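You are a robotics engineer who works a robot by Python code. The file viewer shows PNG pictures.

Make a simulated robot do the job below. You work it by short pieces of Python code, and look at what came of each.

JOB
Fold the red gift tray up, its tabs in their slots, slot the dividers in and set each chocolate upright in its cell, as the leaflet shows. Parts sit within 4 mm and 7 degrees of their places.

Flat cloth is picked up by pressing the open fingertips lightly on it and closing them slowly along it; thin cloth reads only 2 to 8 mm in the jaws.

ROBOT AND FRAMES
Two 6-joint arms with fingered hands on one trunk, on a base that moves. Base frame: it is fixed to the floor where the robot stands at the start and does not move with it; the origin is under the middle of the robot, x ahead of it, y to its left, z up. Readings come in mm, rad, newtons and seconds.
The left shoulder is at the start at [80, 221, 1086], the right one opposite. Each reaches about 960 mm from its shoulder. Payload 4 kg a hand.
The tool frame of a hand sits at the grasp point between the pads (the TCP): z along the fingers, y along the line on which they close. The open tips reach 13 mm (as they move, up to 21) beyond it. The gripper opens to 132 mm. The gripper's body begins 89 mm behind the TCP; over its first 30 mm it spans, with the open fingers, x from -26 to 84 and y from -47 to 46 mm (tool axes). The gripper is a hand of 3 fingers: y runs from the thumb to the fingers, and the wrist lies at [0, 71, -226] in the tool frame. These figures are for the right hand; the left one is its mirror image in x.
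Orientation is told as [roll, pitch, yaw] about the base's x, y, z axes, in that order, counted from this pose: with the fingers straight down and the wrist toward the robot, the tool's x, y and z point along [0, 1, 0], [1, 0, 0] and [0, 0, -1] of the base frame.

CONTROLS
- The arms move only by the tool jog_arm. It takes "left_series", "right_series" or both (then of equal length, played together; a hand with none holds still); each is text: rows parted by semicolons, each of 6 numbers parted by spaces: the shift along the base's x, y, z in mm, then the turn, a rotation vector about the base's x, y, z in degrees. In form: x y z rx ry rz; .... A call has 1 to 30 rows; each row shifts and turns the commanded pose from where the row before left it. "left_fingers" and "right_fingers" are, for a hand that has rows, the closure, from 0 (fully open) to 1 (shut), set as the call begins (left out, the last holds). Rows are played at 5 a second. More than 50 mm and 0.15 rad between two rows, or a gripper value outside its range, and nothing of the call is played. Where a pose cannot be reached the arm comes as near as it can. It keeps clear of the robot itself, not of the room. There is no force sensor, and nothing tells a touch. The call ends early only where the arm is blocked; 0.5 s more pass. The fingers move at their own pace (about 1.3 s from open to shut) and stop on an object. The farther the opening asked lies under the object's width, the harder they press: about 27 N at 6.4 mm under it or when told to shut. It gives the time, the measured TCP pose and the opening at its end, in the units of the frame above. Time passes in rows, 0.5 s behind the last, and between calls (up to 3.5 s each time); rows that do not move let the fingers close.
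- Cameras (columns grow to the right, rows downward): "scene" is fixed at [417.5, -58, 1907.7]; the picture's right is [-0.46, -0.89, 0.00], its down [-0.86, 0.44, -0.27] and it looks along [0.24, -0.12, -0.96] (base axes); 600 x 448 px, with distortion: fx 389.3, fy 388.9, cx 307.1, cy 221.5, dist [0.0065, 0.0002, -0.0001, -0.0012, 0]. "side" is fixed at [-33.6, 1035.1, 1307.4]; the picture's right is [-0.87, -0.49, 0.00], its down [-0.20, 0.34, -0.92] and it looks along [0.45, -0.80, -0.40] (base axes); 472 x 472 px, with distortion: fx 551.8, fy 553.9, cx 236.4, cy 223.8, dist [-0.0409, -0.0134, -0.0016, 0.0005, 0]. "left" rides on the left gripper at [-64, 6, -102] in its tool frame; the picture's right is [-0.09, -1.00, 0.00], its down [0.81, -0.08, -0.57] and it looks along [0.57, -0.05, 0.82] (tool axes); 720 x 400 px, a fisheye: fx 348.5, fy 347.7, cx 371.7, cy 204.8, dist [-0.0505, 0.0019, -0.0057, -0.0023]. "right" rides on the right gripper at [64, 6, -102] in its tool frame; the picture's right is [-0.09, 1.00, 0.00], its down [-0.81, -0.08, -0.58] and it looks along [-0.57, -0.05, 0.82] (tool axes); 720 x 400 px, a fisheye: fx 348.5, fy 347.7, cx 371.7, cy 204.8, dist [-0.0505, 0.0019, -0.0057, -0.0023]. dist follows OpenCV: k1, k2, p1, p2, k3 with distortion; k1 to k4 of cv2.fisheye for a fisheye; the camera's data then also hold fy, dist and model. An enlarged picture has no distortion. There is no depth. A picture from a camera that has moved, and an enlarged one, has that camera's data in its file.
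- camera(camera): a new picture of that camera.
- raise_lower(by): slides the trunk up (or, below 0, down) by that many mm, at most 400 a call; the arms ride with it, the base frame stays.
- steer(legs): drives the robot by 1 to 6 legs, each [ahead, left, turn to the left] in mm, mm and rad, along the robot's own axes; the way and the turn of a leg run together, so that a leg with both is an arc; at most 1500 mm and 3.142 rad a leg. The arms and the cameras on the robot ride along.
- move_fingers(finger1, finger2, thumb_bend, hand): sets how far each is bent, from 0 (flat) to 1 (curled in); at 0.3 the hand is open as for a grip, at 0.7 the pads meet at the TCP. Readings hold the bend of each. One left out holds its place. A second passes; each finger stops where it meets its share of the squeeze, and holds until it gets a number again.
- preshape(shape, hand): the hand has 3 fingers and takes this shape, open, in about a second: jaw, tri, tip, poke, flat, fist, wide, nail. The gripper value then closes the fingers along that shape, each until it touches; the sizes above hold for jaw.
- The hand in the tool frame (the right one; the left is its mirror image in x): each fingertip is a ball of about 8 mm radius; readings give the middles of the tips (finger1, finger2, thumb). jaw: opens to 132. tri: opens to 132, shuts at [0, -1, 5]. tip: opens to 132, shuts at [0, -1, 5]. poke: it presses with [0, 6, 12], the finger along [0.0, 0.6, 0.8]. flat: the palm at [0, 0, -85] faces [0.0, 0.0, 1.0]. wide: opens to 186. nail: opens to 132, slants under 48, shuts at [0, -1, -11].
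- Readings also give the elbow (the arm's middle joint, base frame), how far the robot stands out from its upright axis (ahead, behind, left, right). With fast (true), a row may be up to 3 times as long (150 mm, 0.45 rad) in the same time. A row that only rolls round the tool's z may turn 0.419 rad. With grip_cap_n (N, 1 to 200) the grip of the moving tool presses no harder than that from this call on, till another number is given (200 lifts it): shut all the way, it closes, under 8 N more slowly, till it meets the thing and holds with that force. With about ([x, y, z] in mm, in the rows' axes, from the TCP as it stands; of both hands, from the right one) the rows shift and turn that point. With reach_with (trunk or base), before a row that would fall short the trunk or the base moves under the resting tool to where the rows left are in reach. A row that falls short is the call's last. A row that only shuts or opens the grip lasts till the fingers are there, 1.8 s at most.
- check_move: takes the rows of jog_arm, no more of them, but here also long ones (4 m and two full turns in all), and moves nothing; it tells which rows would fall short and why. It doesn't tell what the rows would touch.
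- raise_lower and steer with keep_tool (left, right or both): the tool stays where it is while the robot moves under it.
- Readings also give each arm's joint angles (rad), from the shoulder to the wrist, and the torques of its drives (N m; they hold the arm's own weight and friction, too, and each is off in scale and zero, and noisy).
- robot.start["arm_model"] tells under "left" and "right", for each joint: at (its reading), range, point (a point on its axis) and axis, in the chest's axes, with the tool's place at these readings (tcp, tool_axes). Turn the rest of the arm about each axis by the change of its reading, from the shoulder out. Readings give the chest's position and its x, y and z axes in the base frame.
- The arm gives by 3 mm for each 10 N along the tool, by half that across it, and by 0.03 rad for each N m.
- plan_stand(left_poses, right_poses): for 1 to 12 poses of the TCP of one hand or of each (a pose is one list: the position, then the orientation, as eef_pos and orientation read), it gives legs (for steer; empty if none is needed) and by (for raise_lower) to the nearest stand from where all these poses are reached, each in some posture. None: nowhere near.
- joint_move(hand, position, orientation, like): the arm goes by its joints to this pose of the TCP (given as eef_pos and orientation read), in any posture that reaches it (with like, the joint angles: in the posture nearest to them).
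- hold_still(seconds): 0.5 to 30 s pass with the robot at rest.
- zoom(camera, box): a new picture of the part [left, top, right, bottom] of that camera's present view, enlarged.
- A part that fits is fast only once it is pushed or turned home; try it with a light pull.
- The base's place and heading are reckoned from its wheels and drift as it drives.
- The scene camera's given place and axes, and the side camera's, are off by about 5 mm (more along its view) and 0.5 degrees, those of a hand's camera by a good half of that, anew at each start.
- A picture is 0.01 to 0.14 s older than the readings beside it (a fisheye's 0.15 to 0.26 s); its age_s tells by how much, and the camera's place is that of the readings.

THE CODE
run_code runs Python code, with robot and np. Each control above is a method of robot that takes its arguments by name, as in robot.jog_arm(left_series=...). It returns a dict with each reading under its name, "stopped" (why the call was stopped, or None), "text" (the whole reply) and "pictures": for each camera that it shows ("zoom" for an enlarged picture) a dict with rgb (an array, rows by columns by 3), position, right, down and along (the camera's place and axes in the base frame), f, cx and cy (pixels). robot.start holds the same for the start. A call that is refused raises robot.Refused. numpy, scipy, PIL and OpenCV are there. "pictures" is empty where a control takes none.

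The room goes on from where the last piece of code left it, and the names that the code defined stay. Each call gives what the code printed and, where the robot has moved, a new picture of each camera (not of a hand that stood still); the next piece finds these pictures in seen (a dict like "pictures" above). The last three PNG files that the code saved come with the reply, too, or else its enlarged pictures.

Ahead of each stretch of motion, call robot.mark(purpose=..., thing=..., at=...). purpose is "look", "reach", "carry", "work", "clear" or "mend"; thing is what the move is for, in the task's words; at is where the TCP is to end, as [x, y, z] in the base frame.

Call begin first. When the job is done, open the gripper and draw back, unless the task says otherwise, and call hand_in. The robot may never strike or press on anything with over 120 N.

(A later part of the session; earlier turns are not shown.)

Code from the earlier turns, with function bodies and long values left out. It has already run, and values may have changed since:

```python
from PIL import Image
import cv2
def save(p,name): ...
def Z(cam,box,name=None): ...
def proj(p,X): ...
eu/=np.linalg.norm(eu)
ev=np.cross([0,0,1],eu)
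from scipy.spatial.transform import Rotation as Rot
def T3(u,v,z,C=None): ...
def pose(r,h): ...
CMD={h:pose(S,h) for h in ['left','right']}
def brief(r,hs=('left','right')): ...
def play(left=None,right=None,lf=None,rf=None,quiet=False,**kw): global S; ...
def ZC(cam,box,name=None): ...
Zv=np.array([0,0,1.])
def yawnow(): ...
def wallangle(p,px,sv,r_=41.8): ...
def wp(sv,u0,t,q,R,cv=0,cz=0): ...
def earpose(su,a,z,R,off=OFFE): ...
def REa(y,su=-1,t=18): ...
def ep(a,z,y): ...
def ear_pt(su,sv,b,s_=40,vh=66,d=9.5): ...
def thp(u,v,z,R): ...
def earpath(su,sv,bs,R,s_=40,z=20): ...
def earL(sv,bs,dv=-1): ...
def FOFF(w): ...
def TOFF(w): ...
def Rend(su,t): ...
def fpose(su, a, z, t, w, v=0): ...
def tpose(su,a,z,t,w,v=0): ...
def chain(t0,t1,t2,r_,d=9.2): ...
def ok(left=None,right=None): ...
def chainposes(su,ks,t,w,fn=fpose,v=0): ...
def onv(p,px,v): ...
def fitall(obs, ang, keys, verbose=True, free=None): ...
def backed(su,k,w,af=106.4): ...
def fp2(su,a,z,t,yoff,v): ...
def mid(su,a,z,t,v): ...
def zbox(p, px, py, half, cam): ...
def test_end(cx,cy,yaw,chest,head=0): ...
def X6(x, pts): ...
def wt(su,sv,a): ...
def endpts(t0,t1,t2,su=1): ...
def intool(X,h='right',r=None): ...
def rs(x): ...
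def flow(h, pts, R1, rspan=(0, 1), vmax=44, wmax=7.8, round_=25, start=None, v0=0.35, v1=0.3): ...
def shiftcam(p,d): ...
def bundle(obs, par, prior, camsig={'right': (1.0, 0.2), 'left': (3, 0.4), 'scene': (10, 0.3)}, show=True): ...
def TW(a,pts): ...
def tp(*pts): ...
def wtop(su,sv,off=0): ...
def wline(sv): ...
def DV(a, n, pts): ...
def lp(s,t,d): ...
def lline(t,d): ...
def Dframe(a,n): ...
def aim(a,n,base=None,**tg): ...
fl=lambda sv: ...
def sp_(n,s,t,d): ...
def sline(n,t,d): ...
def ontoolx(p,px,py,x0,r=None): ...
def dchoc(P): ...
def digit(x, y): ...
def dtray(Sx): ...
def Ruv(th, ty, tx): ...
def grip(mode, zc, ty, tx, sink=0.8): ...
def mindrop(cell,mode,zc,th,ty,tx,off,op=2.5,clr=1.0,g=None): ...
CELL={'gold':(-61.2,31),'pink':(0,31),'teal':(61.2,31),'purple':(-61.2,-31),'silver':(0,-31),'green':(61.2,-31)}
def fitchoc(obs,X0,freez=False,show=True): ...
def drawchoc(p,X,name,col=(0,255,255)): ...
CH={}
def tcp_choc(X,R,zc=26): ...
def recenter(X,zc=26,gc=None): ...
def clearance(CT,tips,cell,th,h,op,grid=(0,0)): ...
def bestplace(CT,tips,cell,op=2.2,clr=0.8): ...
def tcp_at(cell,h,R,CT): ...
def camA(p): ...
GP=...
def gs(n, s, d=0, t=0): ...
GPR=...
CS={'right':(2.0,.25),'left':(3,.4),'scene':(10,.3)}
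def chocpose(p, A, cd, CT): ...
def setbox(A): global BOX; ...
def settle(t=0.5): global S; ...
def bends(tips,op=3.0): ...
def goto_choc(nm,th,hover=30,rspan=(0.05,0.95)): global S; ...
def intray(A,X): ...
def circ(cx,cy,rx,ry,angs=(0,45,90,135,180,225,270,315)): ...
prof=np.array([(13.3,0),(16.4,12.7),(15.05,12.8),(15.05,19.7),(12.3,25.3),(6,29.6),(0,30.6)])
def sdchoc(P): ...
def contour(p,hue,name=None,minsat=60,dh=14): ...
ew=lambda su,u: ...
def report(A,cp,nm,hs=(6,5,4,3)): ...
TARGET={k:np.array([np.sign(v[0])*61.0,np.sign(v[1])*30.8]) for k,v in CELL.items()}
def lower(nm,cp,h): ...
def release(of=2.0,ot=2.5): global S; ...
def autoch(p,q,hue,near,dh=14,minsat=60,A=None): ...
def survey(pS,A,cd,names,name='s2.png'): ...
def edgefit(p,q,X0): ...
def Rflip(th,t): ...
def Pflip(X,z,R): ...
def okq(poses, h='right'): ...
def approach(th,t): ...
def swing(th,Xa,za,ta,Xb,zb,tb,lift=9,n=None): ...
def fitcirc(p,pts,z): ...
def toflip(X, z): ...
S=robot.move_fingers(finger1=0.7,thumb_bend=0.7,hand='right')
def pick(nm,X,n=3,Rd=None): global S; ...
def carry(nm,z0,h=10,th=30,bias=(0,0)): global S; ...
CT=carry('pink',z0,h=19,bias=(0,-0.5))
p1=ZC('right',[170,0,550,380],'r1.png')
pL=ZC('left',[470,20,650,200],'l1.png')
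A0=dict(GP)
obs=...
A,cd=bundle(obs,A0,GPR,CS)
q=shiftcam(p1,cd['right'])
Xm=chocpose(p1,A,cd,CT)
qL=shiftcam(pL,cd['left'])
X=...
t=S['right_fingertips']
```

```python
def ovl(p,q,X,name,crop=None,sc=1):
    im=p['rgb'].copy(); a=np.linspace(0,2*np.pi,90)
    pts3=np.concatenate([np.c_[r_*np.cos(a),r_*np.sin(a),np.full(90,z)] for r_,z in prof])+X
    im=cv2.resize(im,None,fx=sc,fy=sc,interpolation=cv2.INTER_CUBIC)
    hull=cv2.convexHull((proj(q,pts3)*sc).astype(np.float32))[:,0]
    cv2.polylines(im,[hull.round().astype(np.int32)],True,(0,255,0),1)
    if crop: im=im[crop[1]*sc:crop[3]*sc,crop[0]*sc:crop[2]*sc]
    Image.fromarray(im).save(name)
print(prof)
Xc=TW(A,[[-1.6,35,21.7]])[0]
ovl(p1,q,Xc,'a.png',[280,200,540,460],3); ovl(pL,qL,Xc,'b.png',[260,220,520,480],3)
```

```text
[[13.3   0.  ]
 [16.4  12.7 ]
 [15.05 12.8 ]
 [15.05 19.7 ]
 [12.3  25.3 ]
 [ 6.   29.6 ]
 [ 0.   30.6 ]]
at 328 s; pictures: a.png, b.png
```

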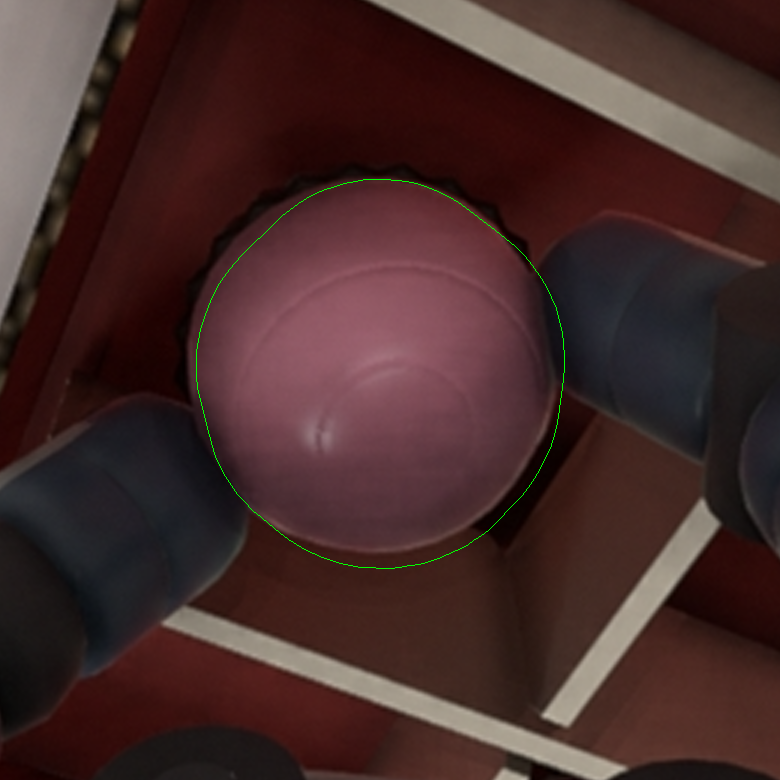

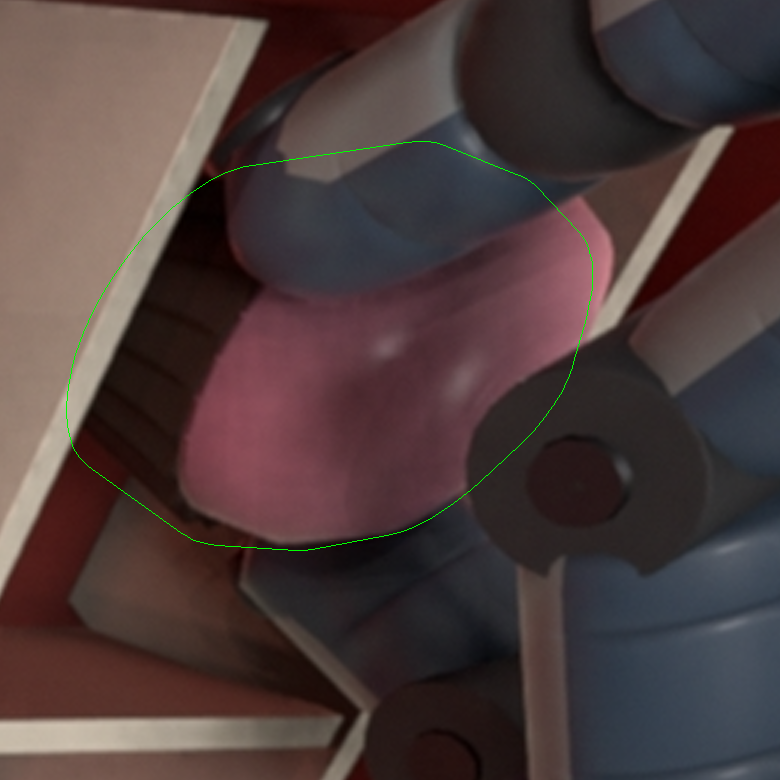

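```python
robot.mark(purpose='carry',thing='pink chocolate',at=[float(x) for x in T3(0,30.8,859)])
lower('pink',np.array([-1.2,35.8,20.7]),13)
p1=ZC('right',[170,0,550,380],'a.png'); pL=ZC('left',[470,20,650,200],'b.png')
```

```text
right uvz [ -9.   33.3 856.9] err [-0.4  1.9 -1.9] rerr [0.2 0.3 0.3] w 28.5 tips [[11.9, 30.7, 9.3], [-12.3, -21.3, -44.1], [-0.4, -9.8, 4.6]] 
    tipsUVZ [[16.7, 12.7, 847.5], [-30.2, 45.5, 901.1], [-14.3, 41.5, 852.3]] tq [0.12, 17.74, 1.09, 11.99, 0.56, 0.54, 0.09]
t 329.1 stopped None [] chest [197.7, 8.8, 1479.9]
at 329 s; pictures: scene, right, side, a.png, b.png
```

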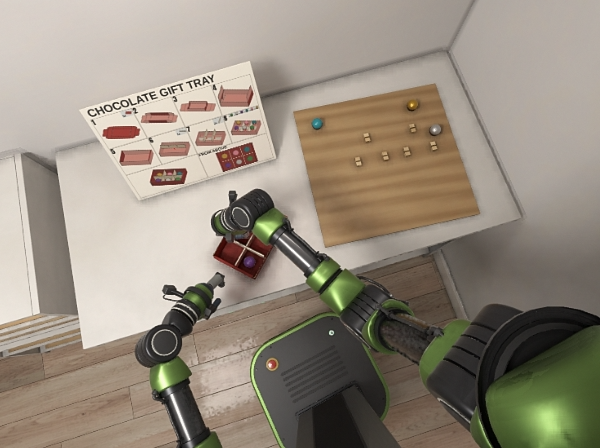

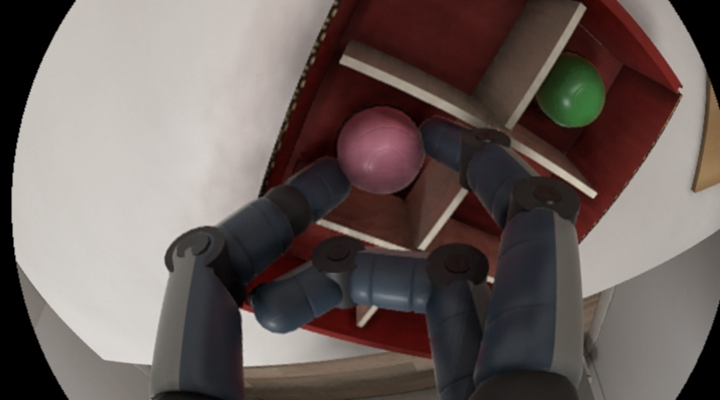

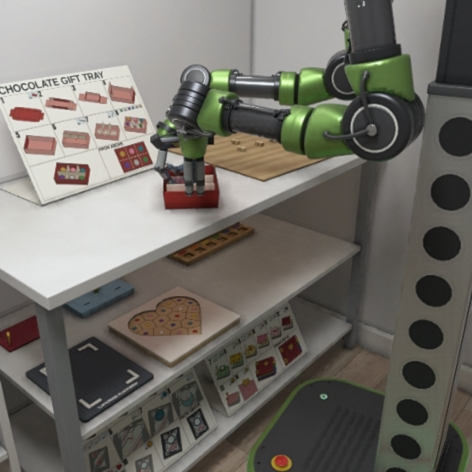

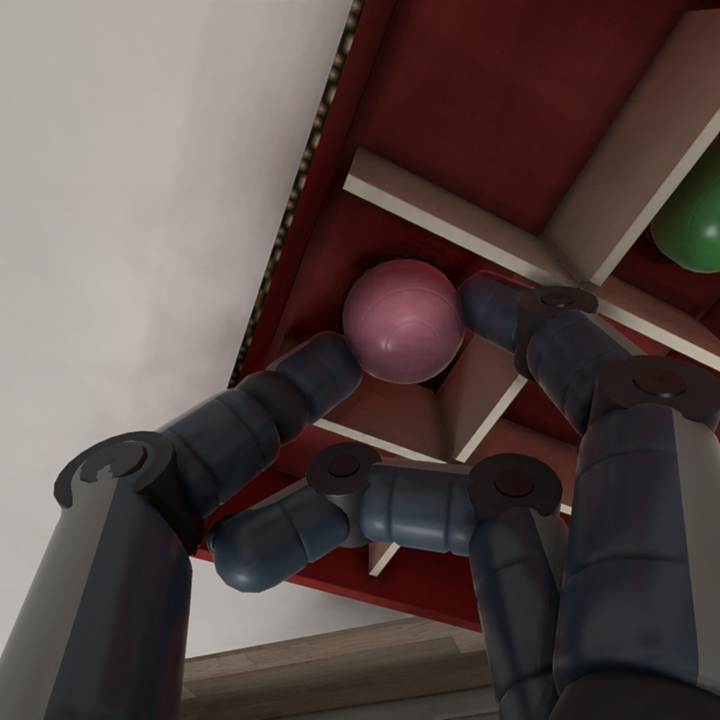

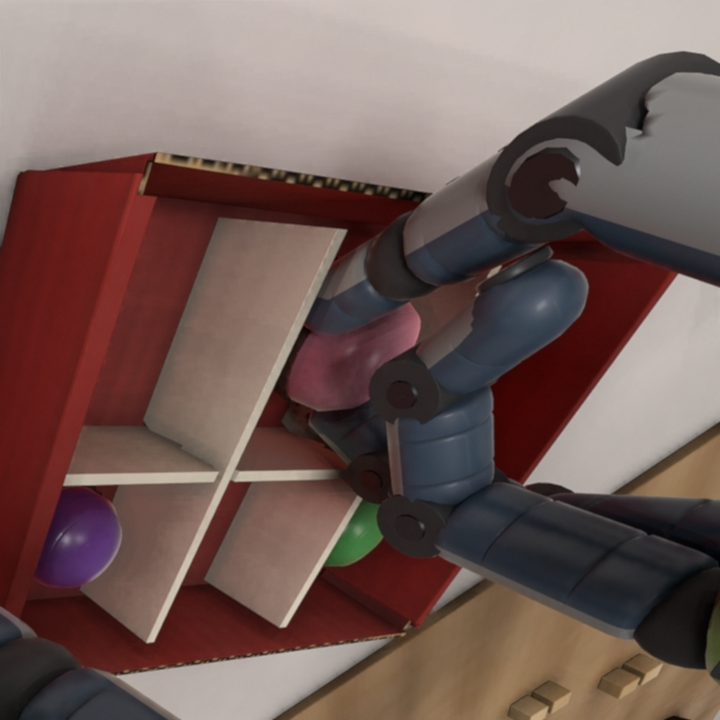

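```python
robot.mark(purpose='clear',thing='pink chocolate',at=[float(x) for x in CMD['right'][0]+40*Zv])
release(1.8,2.5); settle()
p1=ZC('right',[170,0,550,380],'a.png'); pL=ZC('left',[470,20,650,200],'b.png')
```

```text
{'finger1': 0.56, 'thumb_bend': 0.682}
[[12.1, 32.9, 6.6], [-12.3, -21.3, -44.1], [-0.5, -12.5, 3.9]] [0.55, 1.0, 0.67]
at 331 s; pictures: scene, side, a.png, b.png
```

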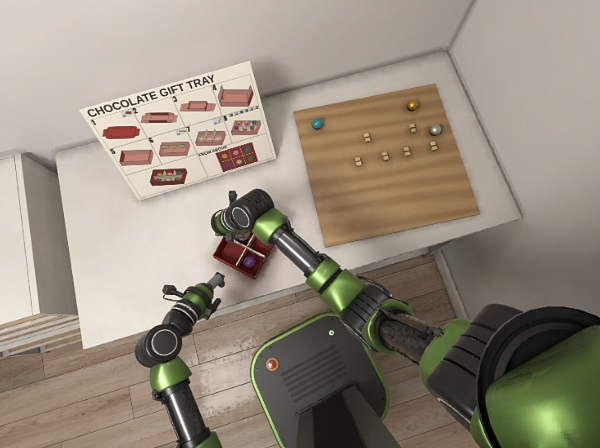

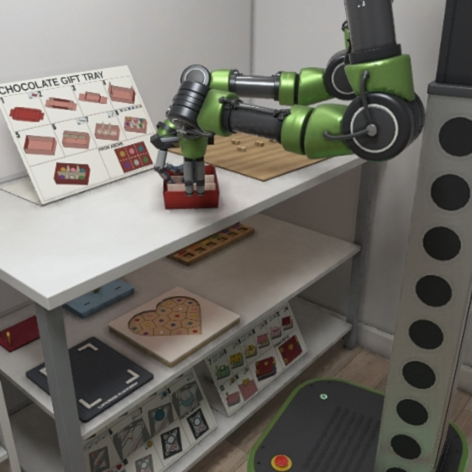

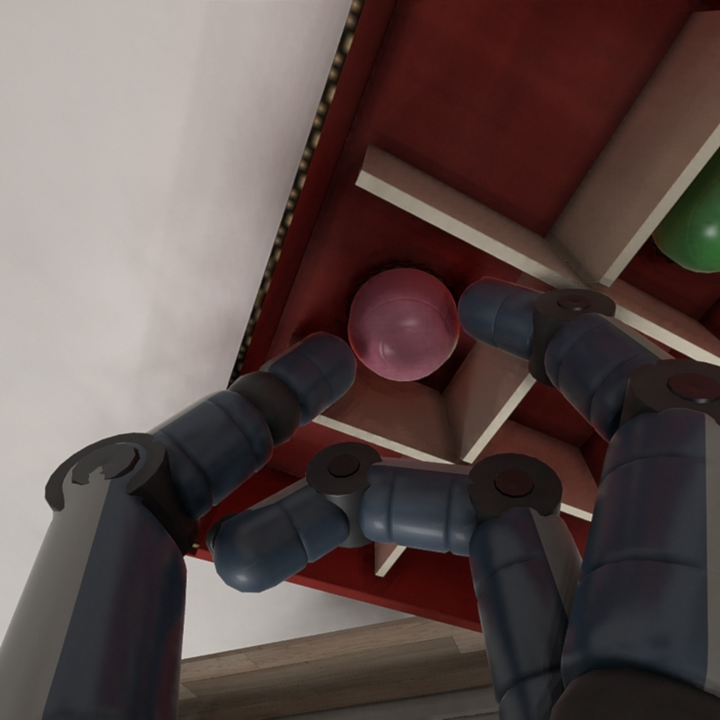

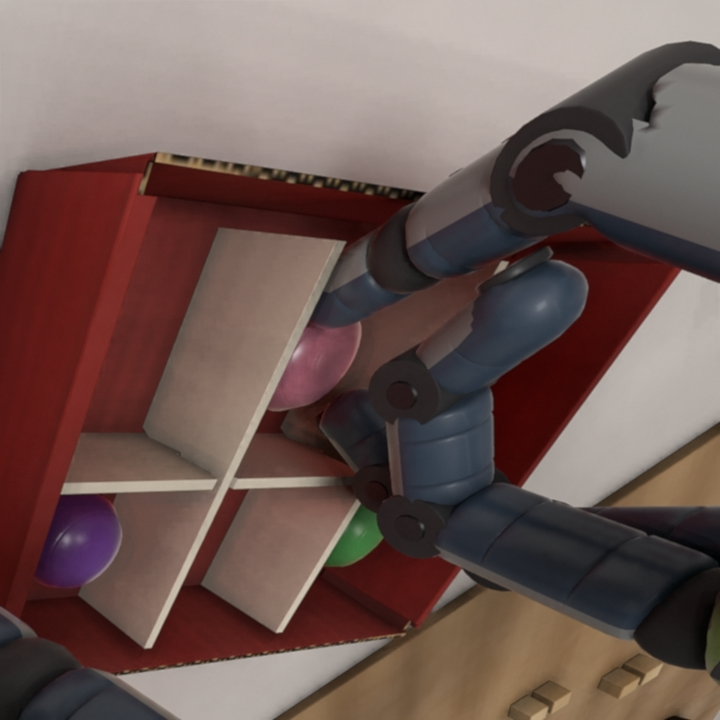

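```python
A1=dict(A); PR=dict(GPR); PR.update(llean=5,lv=3,cx=2,cy=2)
obs=[('right',p1,[(gs('a',1),359,179),(gs('a',1,1,-1.5),369,145),(lp(31.9,0,0),607,282),(lp(-28.7,0,0),469,460),(wline(1),354,0),(wline(1),230,387)]),
     ('left',pL,[(gs('b',1),340,240),(gs('b',-1),149,648),(gs('a',-1),281,631),(gs('b',1,1,-1.5),219,228),(lp(-31.9,0,0),215,485),(lp(-28.7,0,0),232,483),(wtop(-1,1),157,156)])]
A,cd=bundle(obs,A1,PR,CS)
q=shiftcam(p1,cd['right']); qL=shiftcam(pL,cd['left'])
X=fitchoc([(q,[(348,324),(404,268),(404,381),(459,324)])],TW(A,[[0,31,0]])[0]); print(intray(A,X).round(1))
ovl(p1,q,X,'a.png',[280,200,540,460],3); ovl(pL,qL,X,'b.png',[200,220,460,480],3)
```

```text
{'cx': '700.4±1.4', 'cy': '-26.4±1.4', 'yaw': '35.6±0.3', 'F': '84.0±1.3', 'N': '84.6±1.5', 'lu': '-0.3±0.8', 'lv': '-2.8±1.0', 'lh': '35.6±0.2', 'lyaw': '-0.4±0.3', 'lpitch': '0.0±0.0', 'llean': '-0.0±5.0', 'hl': '88.5±0.2', 'H': '35.8±0.2', 'hs': '58.0±0.2', 'ayaw_': '2.3±0.6', 'byaw_': '1.2±0.6'}
right [ 0.2  1.  -1.8  0.  -0.  -0.1] res mm [ 0.2  0.1  0.2 -0.2 -0.3 -0.3 -0.3  0.4  0.  -0.1]
left [-0.2  0.1 -3.6 -0.6  0.1  0.1] res mm [-1.4  0.5 -0.3  0.7  0.5  0.2  0.8 -0.2  2.  -0.8 -0.9 -0.3 -0.  -0.1]
choc [718.9  -3.9 822.7] res [-0.2 -1.  -0.9 -0. ]
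[-7.5 28.1  0. ]
at 331 s; pictures: a.png, b.png
```

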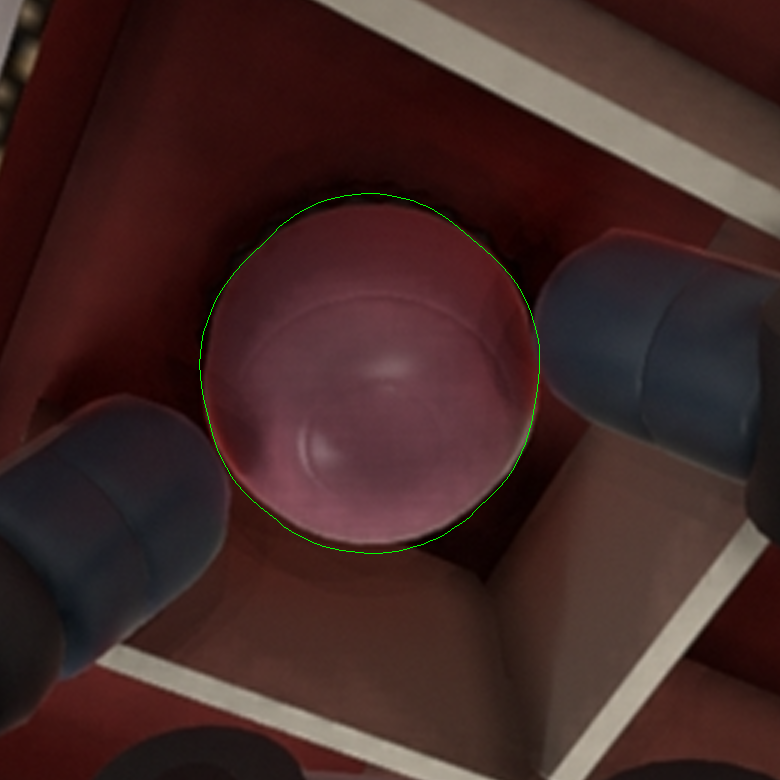

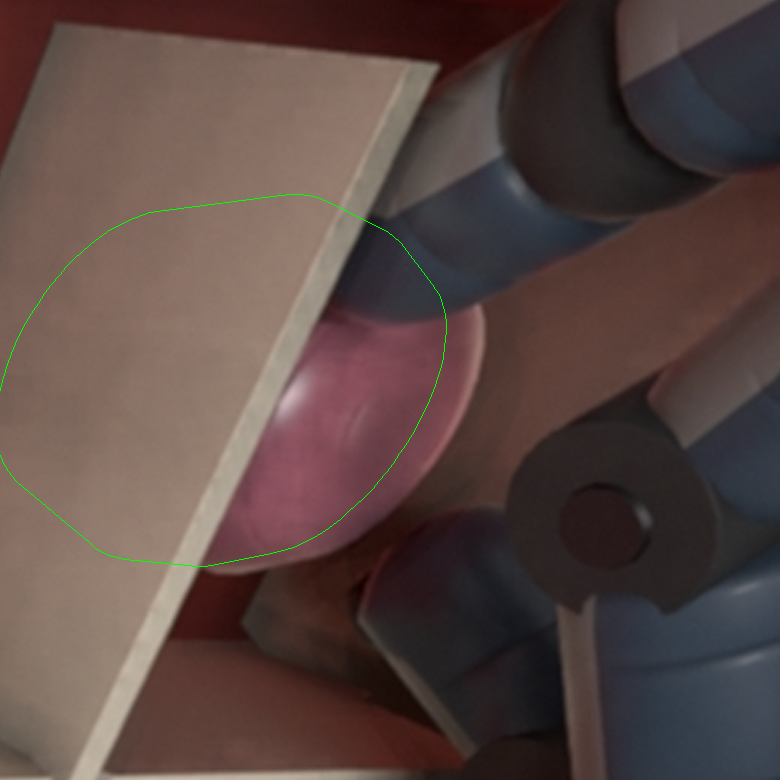

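```python
def bright(p,name,g=0.5,crop=None,sc=1):
    im=(255*(p['rgb']/255.)**g).astype(np.uint8)
    if crop: im=im[crop[1]:crop[3],crop[0]:crop[2]]
    if sc!=1: im=cv2.resize(im,None,fx=sc,fy=sc,interpolation=cv2.INTER_CUBIC)
    Image.fromarray(im).save(name)
p2=ZC('right',[260,20,520,280]); bright(p2,'a.png')
pL2=ZC('left',[500,50,600,150]); bright(pL2,'b.png',0.7)
pS=Z('scene',[205,190,300,285]); bright(pS,'c.png',0.7)
```

```text
at 331 s; pictures: a.png, b.png, c.png
```

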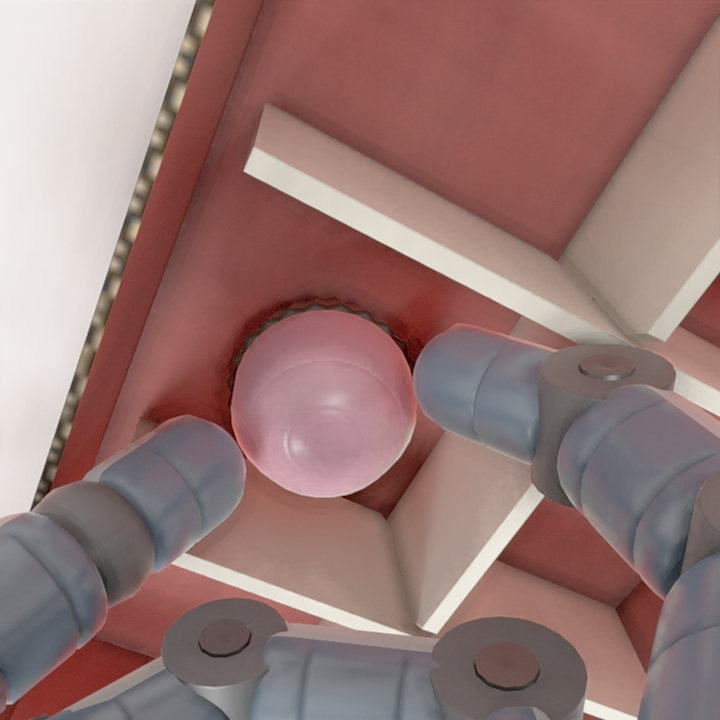

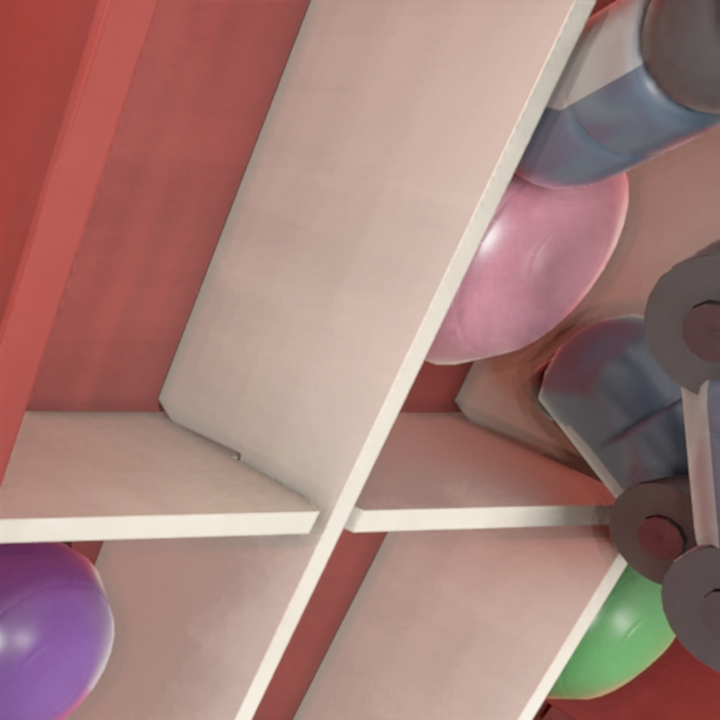

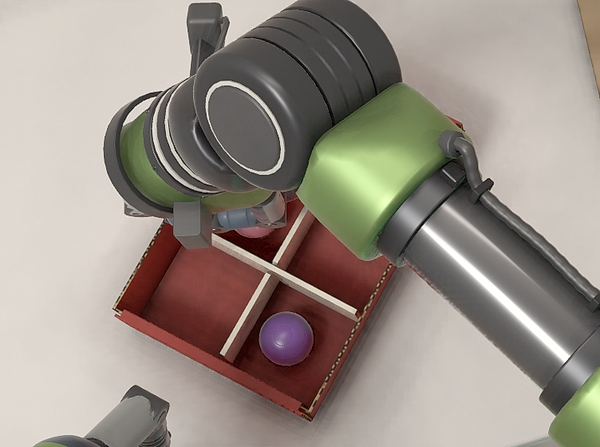

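```python
def corner(n,su,sv):
    def f(a):
        c=Rot.from_euler('z',a['lyaw'],degrees=True).apply([(30.3 if n=='a' else -30.3)+su*1.5,sv*1.5,0]); return TW(a,[[a['lu']+c[0],a['lv']+c[1],0]])
    return f
PR=dict(GPR); PR.update(llean=.1,lv=3,cx=2,cy=2)
obs=[('right',p2,[(gs('a',1),249,160),(gs('a',1,1,-1.5),268,102),(gs('b',1,1,-1.5),143,418),(corner('a',1,1),561,259),(corner('b',1,1),388,519),(lp(31.9,0,0),657,338),(lp(-28.7,0,0),428,630),(gs('b',[10,50],0,1.5),175,566),(gs('b',[10,50],0,1.5),360,630),(fl(1),262,10),(fl(1),98,458),(wline(1),205,0),(wline(1),38,505)]),
     ('left',pL2,[(corner('b',-1,1),160,411),(corner('a',-1,1),455,412),(lp(-31.9,0,0),314,522),(lp(-28.7,0,0),350,520),(gs('b',[10,50],0,-1.5),596,0),(gs('b',[10,50],0,-1.5),400,412),(gs('b',[10,50],1,1.5),310,0)])]
A,cd=bundle(obs,A1,PR,CS)
q=shiftcam(p2,cd['right']); qL=shiftcam(pL2,cd['left'])
Lr=[(325,297),(265,315),(385,315),(228,390),(416,400),(325,497),(260,470),(390,470)]; Ll=[(628,195),(600,265),(545,330),(460,363)]
for ob,fz in (([(q,Lr)],False),([(qL,Ll)],False),([(q,Lr),(qL,Ll)],True)):
    X=fitchoc(ob,TW(A,[[0,31,0]])[0],freez=fz); print(intray(A,X).round(1))
```

```text
{'cx': '699.5±1.4', 'cy': '-26.2±1.5', 'yaw': '35.4±0.3', 'F': '84.6±0.5', 'N': '84.6±1.5', 'lu': '-0.3±1.3', 'lv': '-2.6±0.4', 'lh': '35.6±0.2', 'lyaw': '-0.1±0.4', 'lpitch': '0.0±0.1', 'llean': '-0.0±0.1', 'hl': '88.5±0.2', 'H': '35.8±0.2', 'hs': '57.9±0.2', 'ayaw_': '0.4±0.5', 'byaw_': '0.7±0.5'}
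right [ 0.1  0.5 -1.4 -0.3 -0.   0.1] res mm [ 0.2 -0.  -0.3  0.1 -0.2  0.2  1.2 -0.6  1.8 -0.3 -1.4  0.2 -0.8  1.  -0.2 -0.3 -0.   0.   0.  -0. ]
left [ 2.   0.7 -1.2 -0.3  1.2 -0.2] res mm [-1.   1.   0.1  0.2  2.6 -0.5 -0.2 -0.3 -0.   0.1 -0.1]
choc [720.   -5.9 822.7] res [-0.1  0.9  1.2  0.1  0.   0.3  0.3  0.7]
[-4.7 28.4  0. ]
choc [719.2  -6.1 822.7] res [ 0.4 -0.3 -0.1  0.2]
[-5.  27.7  0. ]
choc [719.8  -6.  822.7] res [ 0.   1.1  1.3  0.3 -0.1  0.2  0.3  0.5 -0.  -0.4 -0.   0.6]
[-4.8 28.2  0. ]
at 331 s; pictures: none, as the robot has not moved
```

```python
setbox(A)
def rcontact(zt):
    # horizontal distance at which a tip ball (r 8) at height zt touches the chocolate
    r=np.linspace(5,30,251); d=sdchoc(np.c_[r,0*r,np.full(251,zt)])-8
    return r[np.argmin(np.abs(d))]
print([(z,round(rcontact(z),1)) for z in range(18,33,2)])
def trimplan(c0,c1,ym=10,gap=1.3,ths=range(15,50,5)):
    for th in ths:
        for zt in np.arange(20,33,0.5):
            rc=rcontact(zt)+gap; hy=np.sqrt(rc**2-36)
            tips=[[12,ym+hy,5.5],None,[0,ym-hy,4.2]]; CT_=np.array([6,ym,zt+5])
            c=[clearance(CT_,tips,cc,th,0,0) for cc in (c0,c1)]
            if np.min(c)>=0.3: print(th,zt,np.round(c,1).tolist(),round(hy,1)); break
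trimplan((-4.8,28.2),(0,30.8))
P,R=pose(S,'right'); Q=Rot.from_rotvec(cd['right'][3:],degrees=True).as_matrix()
Xr=p2['position']+Q.T@(X-q['position']); print('in tool',intool(Xr).round(1))
```

```text
[(18, np.float64(23.0)), (20, np.float64(23.0)), (22, np.float64(22.7)), (24, np.float64(21.9)), (26, np.float64(20.9)), (28, np.float64(19.9)), (30, np.float64(18.8)), (32, np.float64(16.7))]
15 31.5 [[1.0, 2.8], [3.1, 0.7]] 17.7
20 30.5 [[0.7, 2.4], [2.8, 0.3]] 18.8
25 29.5 [[0.8, 0.3], [3.1, 0.5]] 19.5
30 31.5 [[4.2, 0.3], [4.0, 4.2]] 17.7
in tool [[ 2.   9.1 32.6]]
at 331 s; pictures: none, as the robot has not moved
```

```python
robot.mark(purpose='mend',thing='pink chocolate',at=[float(x) for x in CMD['right'][0]+4.5*eu+2.5*ev])
S=robot.move_fingers(finger1=0.615,thumb_bend=0.71,hand='right'); print(S['right_fingertips'],S['right_bend'],S['right_eef_pos'])
p3=ZC('right',[260,20,520,280]); bright(p3,'a.png')
```

```text
[[11.5, 24.0, 5.5], [-12.3, -21.3, -44.1], [-0.6, -7.8, 3.0]] [0.6, 1.0, 0.72] [721.7, 3.2, 857.3]
at 332 s; pictures: scene, right, side, a.png
```

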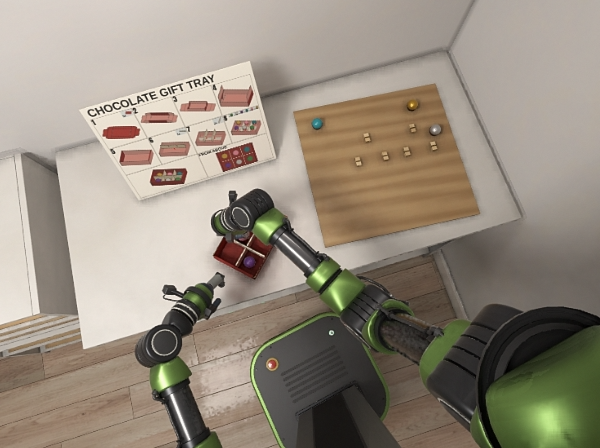

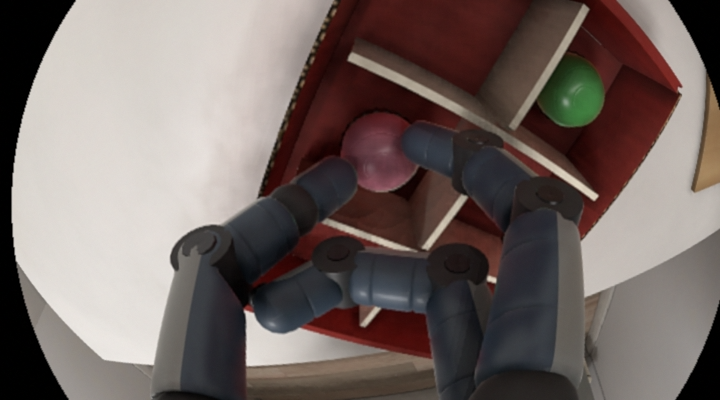

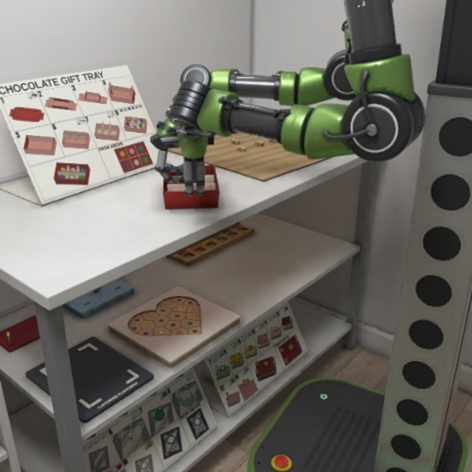

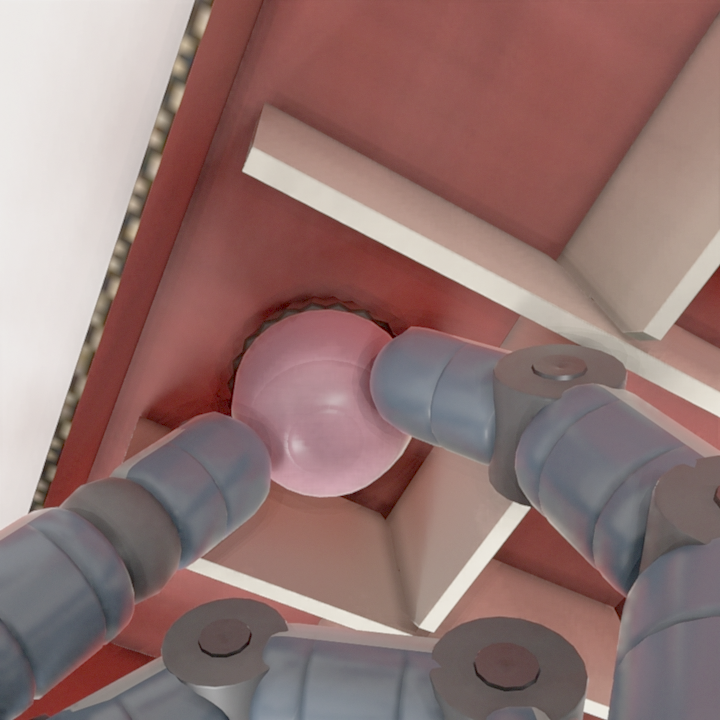

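```python
Pr,Rr=CMD['right']; d=5.0*eu+2.6*ev
play(right=[(Pr+0.4*d-0.3*Zv,Rr),(Pr+d-0.3*Zv,Rr)],quiet=True); settle(); brief(S,['right'])
p3=ZC('right',[260,20,520,280]); bright(p3,'a.png')
```

```text
right uvz [ -4.3  36.5 858.8] err [-0.6  2.6  0.3] rerr [0.3 0.2 0.2] w 15.8 tips [[12.1, 21.8, 4.9], [-12.3, -21.3, -44.1], [-0.3, -6.8, 3.3]] 
    tipsUVZ [[17.1, 23.8, 853.8], [-25.3, 48.7, 903.0], [-8.0, 42.2, 855.5]] tq [0.89, 16.55, 1.25, 10.52, 0.09, 0.52, -0.04]
t 333.5 stopped None [] chest [197.3, 8.9, 1479.9]
at 333 s; pictures: scene, right, side, a.png
```

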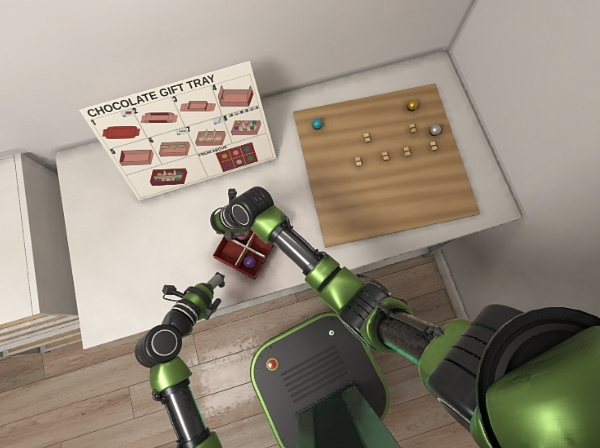

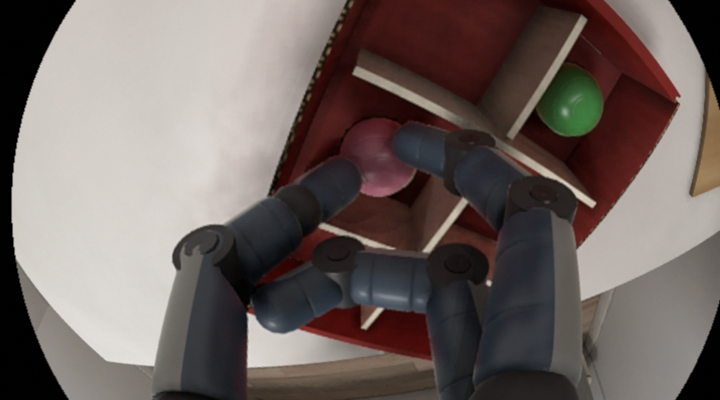

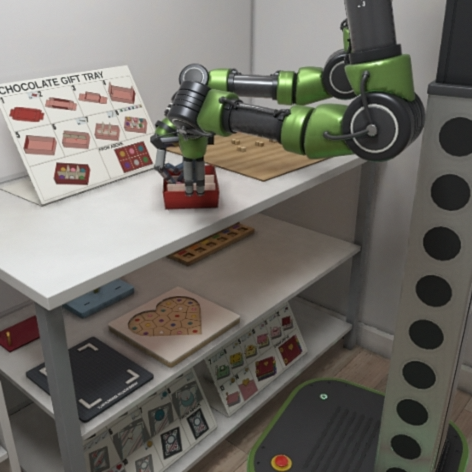

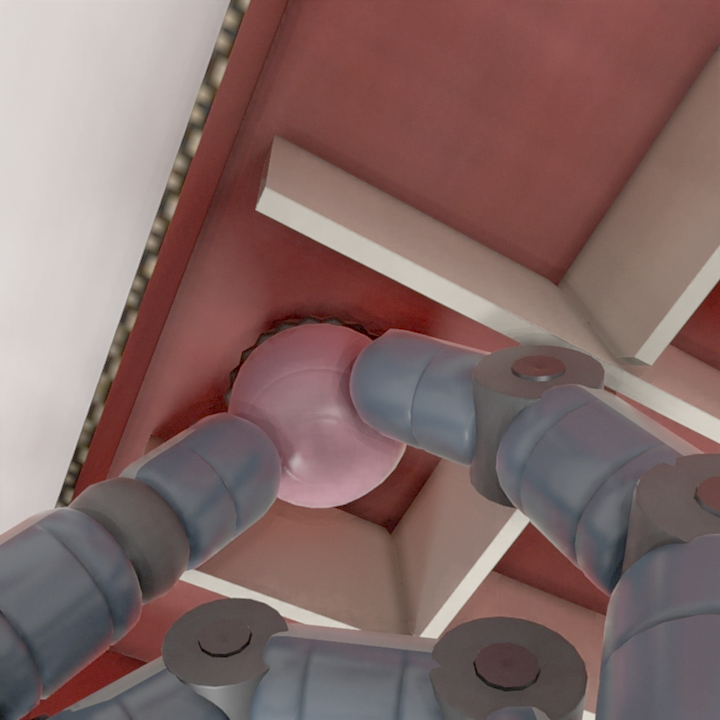

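```python
Pr,Rr=CMD['right']
play(right=[(Pr+1.5*Zv,Rr),(Pr+3*Zv,Rr),(Pr+5*Zv,Rr)],quiet=True); settle(); brief(S,['right'])
p3=ZC('right',[260,20,520,280]); bright(p3,'a.png'); pL3=ZC('left',[500,50,600,150]); bright(pL3,'b.png',0.7)
```

```text
right uvz [ -3.7  34.7 860.9] err [-0.   0.8 -2.6] rerr [0.2 0.2 0.3] w 18.1 tips [[12.3, 23.3, 4.8], [-12.3, -21.3, -44.1], [-0.4, -6.4, 3.3]] 
    tipsUVZ [[18.7, 20.8, 856.0], [-24.9, 46.9, 905.1], [-7.3, 40.1, 857.6]] tq [0.51, 18.37, 1.16, 11.85, 0.55, 0.46, 0.06]
t 335.1 stopped None [] chest [197.8, 8.8, 1479.9]
at 335 s; pictures: scene, right, side, a.png, b.png
```

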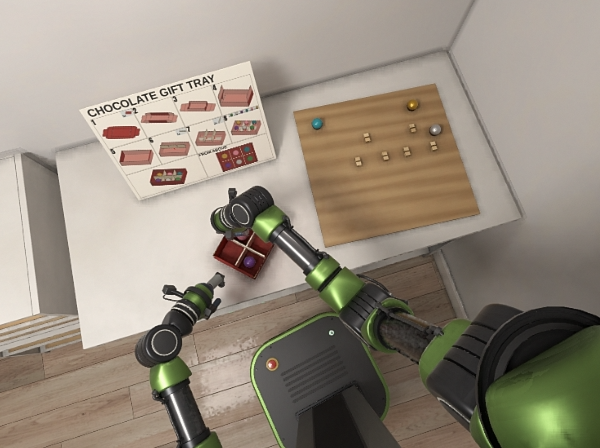

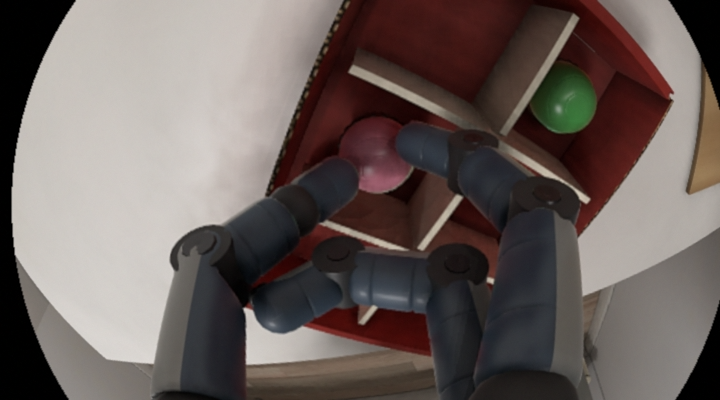

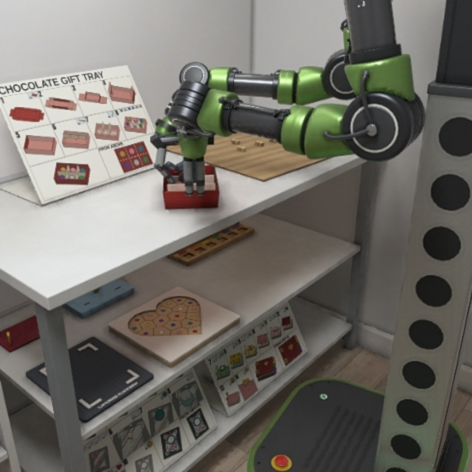

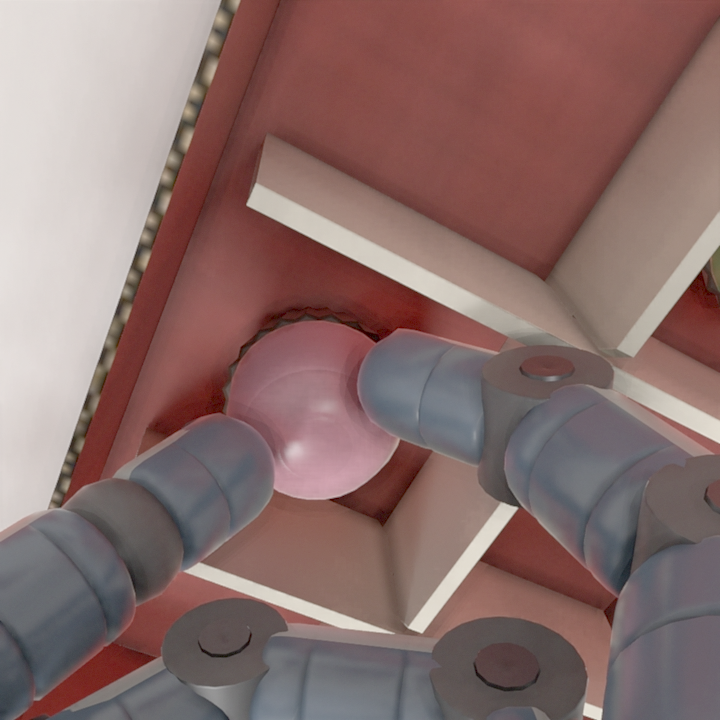

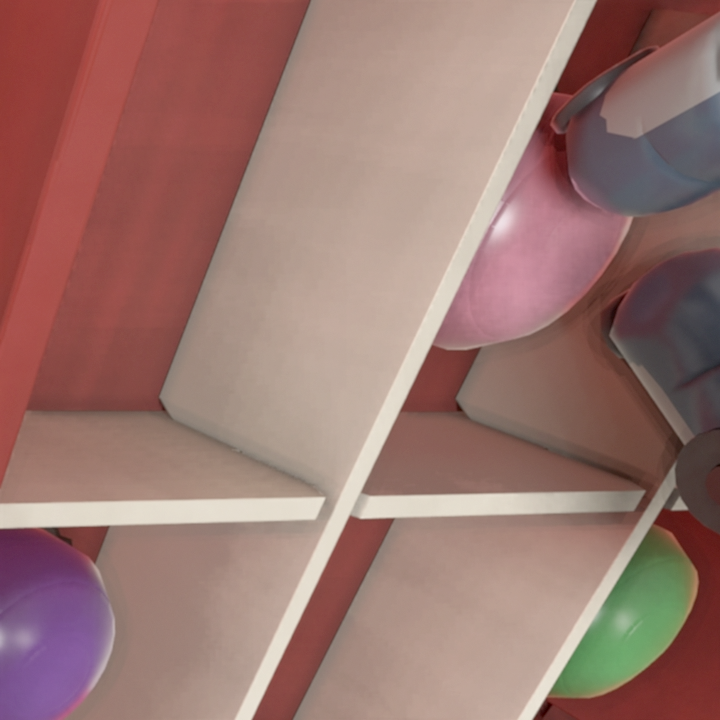

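```python
A1=dict(A)
obs=[('right',p3,[(gs('a',1),252,195),(gs('a',1,1,-1.5),268,134),(gs('b',1,1,-1.5),147,428),(corner('a',1,1),547,278),(corner('b',1,1),384,524),(lp(31.9,0,0),625,355),(lp(-28.7,0,0),416,629),(gs('b',[10,50],0,1.5),185,575),(fl(1),277,10),(fl(1),105,462),(wline(1),230,0),(wline(1),55,505)]),
     ('left',pL3,[(corner('b',-1,1),160,411),(corner('a',-1,1),455,412),(lp(-31.9,0,0),320,508),(lp(-28.7,0,0),358,505),(lp(28.7,0,0),642,501),(gs('b',[10,50],0,-1.5),596,0),(gs('b',[10,50],0,-1.5),400,412),(gs('b',[10,50],1,1.5),310,0)])]
A,cd=bundle(obs,A1,PR,CS)
q=shiftcam(p3,cd['right']); qL=shiftcam(pL3,cd['left'])
Lr=[(315,307),(260,328),(370,323),(224,400),(315,499),(385,463)]; Ll=[(628,225),(595,280),(545,322),(460,349)]
for ob,fz in (([(q,Lr)],False),([(qL,Ll)],False),([(q,Lr),(qL,Ll)],True)):
    X=fitchoc(ob,TW(A,[[0,31,0]])[0],freez=fz); print(intray(A,X).round(1))
```

```text
{'cx': '699.9±1.4', 'cy': '-26.5±1.5', 'yaw': '35.1±0.3', 'F': '84.7±0.5', 'N': '84.6±1.5', 'lu': '-0.1±1.3', 'lv': '-2.5±0.4', 'lh': '35.4±0.2', 'lyaw': '-0.3±0.3', 'lpitch': '0.0±0.0', 'llean': '-0.0±0.1', 'hl': '88.5±0.2', 'H': '35.9±0.2', 'hs': '57.8±0.2', 'ayaw_': '0.7±0.4', 'byaw_': '1.1±0.4'}
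right [ 0.5 -0.8 -0.7 -0.4 -0.  -0.1] res mm [ 0.2 -0.  -0.3  0.  -0.3  0.2  0.6 -0.3  1.  -0.4 -0.6  0.5 -0.5  0.9 -0.8  0.1 -0.1 -0.   0.1]
left [-2.   2.5  0.4 -0.3  0.5  0.2] res mm [-0.  -0.1 -0.7  0.1  2.5 -0.1 -0.8  0.3  1.  -0.   0.3  0.3 -0.3]
choc [722.1  -6.6 822.7] res [-0.1  0.4  1.   0.3  0.6  0.4]
[-3.5 29.6  0. ]
choc [722.   -7.1 822.7] res [ 0.1  0.1 -0.3  0.1]
[-3.2 29.3  0. ]
choc [722.1  -6.7 823. ] res [ 0.   0.5  1.1  0.4  0.4  0.2 -0.  -0.  -0.3  0.4]
[-3.5 29.6  0.3]
at 335 s; pictures: none, as the robot has not moved
```

```python
t=S['right_fingertips']; th0=chocpose(p3,A,cd,np.array(t[2])); f0=chocpose(p3,A,cd,np.array(t[0])); print(th0.round(1),f0.round(1))
def tipmove(tip,cur,new,R1=None):
    # commanded pose that takes the tool point tip from cur to new (tray frame)
    Pr,Rr=CMD['right']; R1=Rr if R1 is None else R1; d=np.array(new,float)-cur
    return (Pr+Rr@tip+d[0]*eu+d[1]*ev+d[2]*Zv-R1@tip,R1)
tip=np.array(t[2]); Rr=CMD['right'][1]; Rz=lambda a: Rot.from_euler('z',a,degrees=True).as_matrix()
Rt=[tipmove(tip,th0,th0+[-1.5,-1,3]),tipmove(tip,th0,[-15,35,th0[2]+3.5],Rz(5)@Rr),tipmove(tip,th0,[-19,27.5,th0[2]+2.5],Rz(10)@Rr),tipmove(tip,th0,[-19.6,26.3,32.3-2.0],Rz(10)@Rr)]
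ok(right=Rt)
robot.mark(purpose='mend',thing='pink chocolate',at=[float(x) for x in Rt[-1][0]])
play(right=Rt,quiet=True); settle(); brief(S,['right'])
p4=ZC('right',[260,20,520,280]); bright(p4,'a.png'); pL4=ZC('left',[500,50,600,150]); bright(pL4,'b.png',0.7)
```

```text
[-8.6 41.4 33.9] [17.4 22.3 32.5]
right uvz [-15.4  23.1 859.4] err [-1.6  3.6 -0.5] rerr [0.3 0.3 0.3] w 18.0 tips [[12.3, 23.3, 4.8], [-12.3, -21.3, -44.1], [-0.4, -6.4, 3.3]] 
    tipsUVZ [[9.0, 13.2, 854.4], [-38.2, 31.5, 903.6], [-19.9, 27.7, 856.1]] tq [0.55, 17.45, 1.37, 11.97, 0.65, 0.47, 0.07]
t 337.0 stopped None [] chest [197.7, 8.8, 1479.9]
at 337 s; pictures: scene, right, side, a.png, b.png
```

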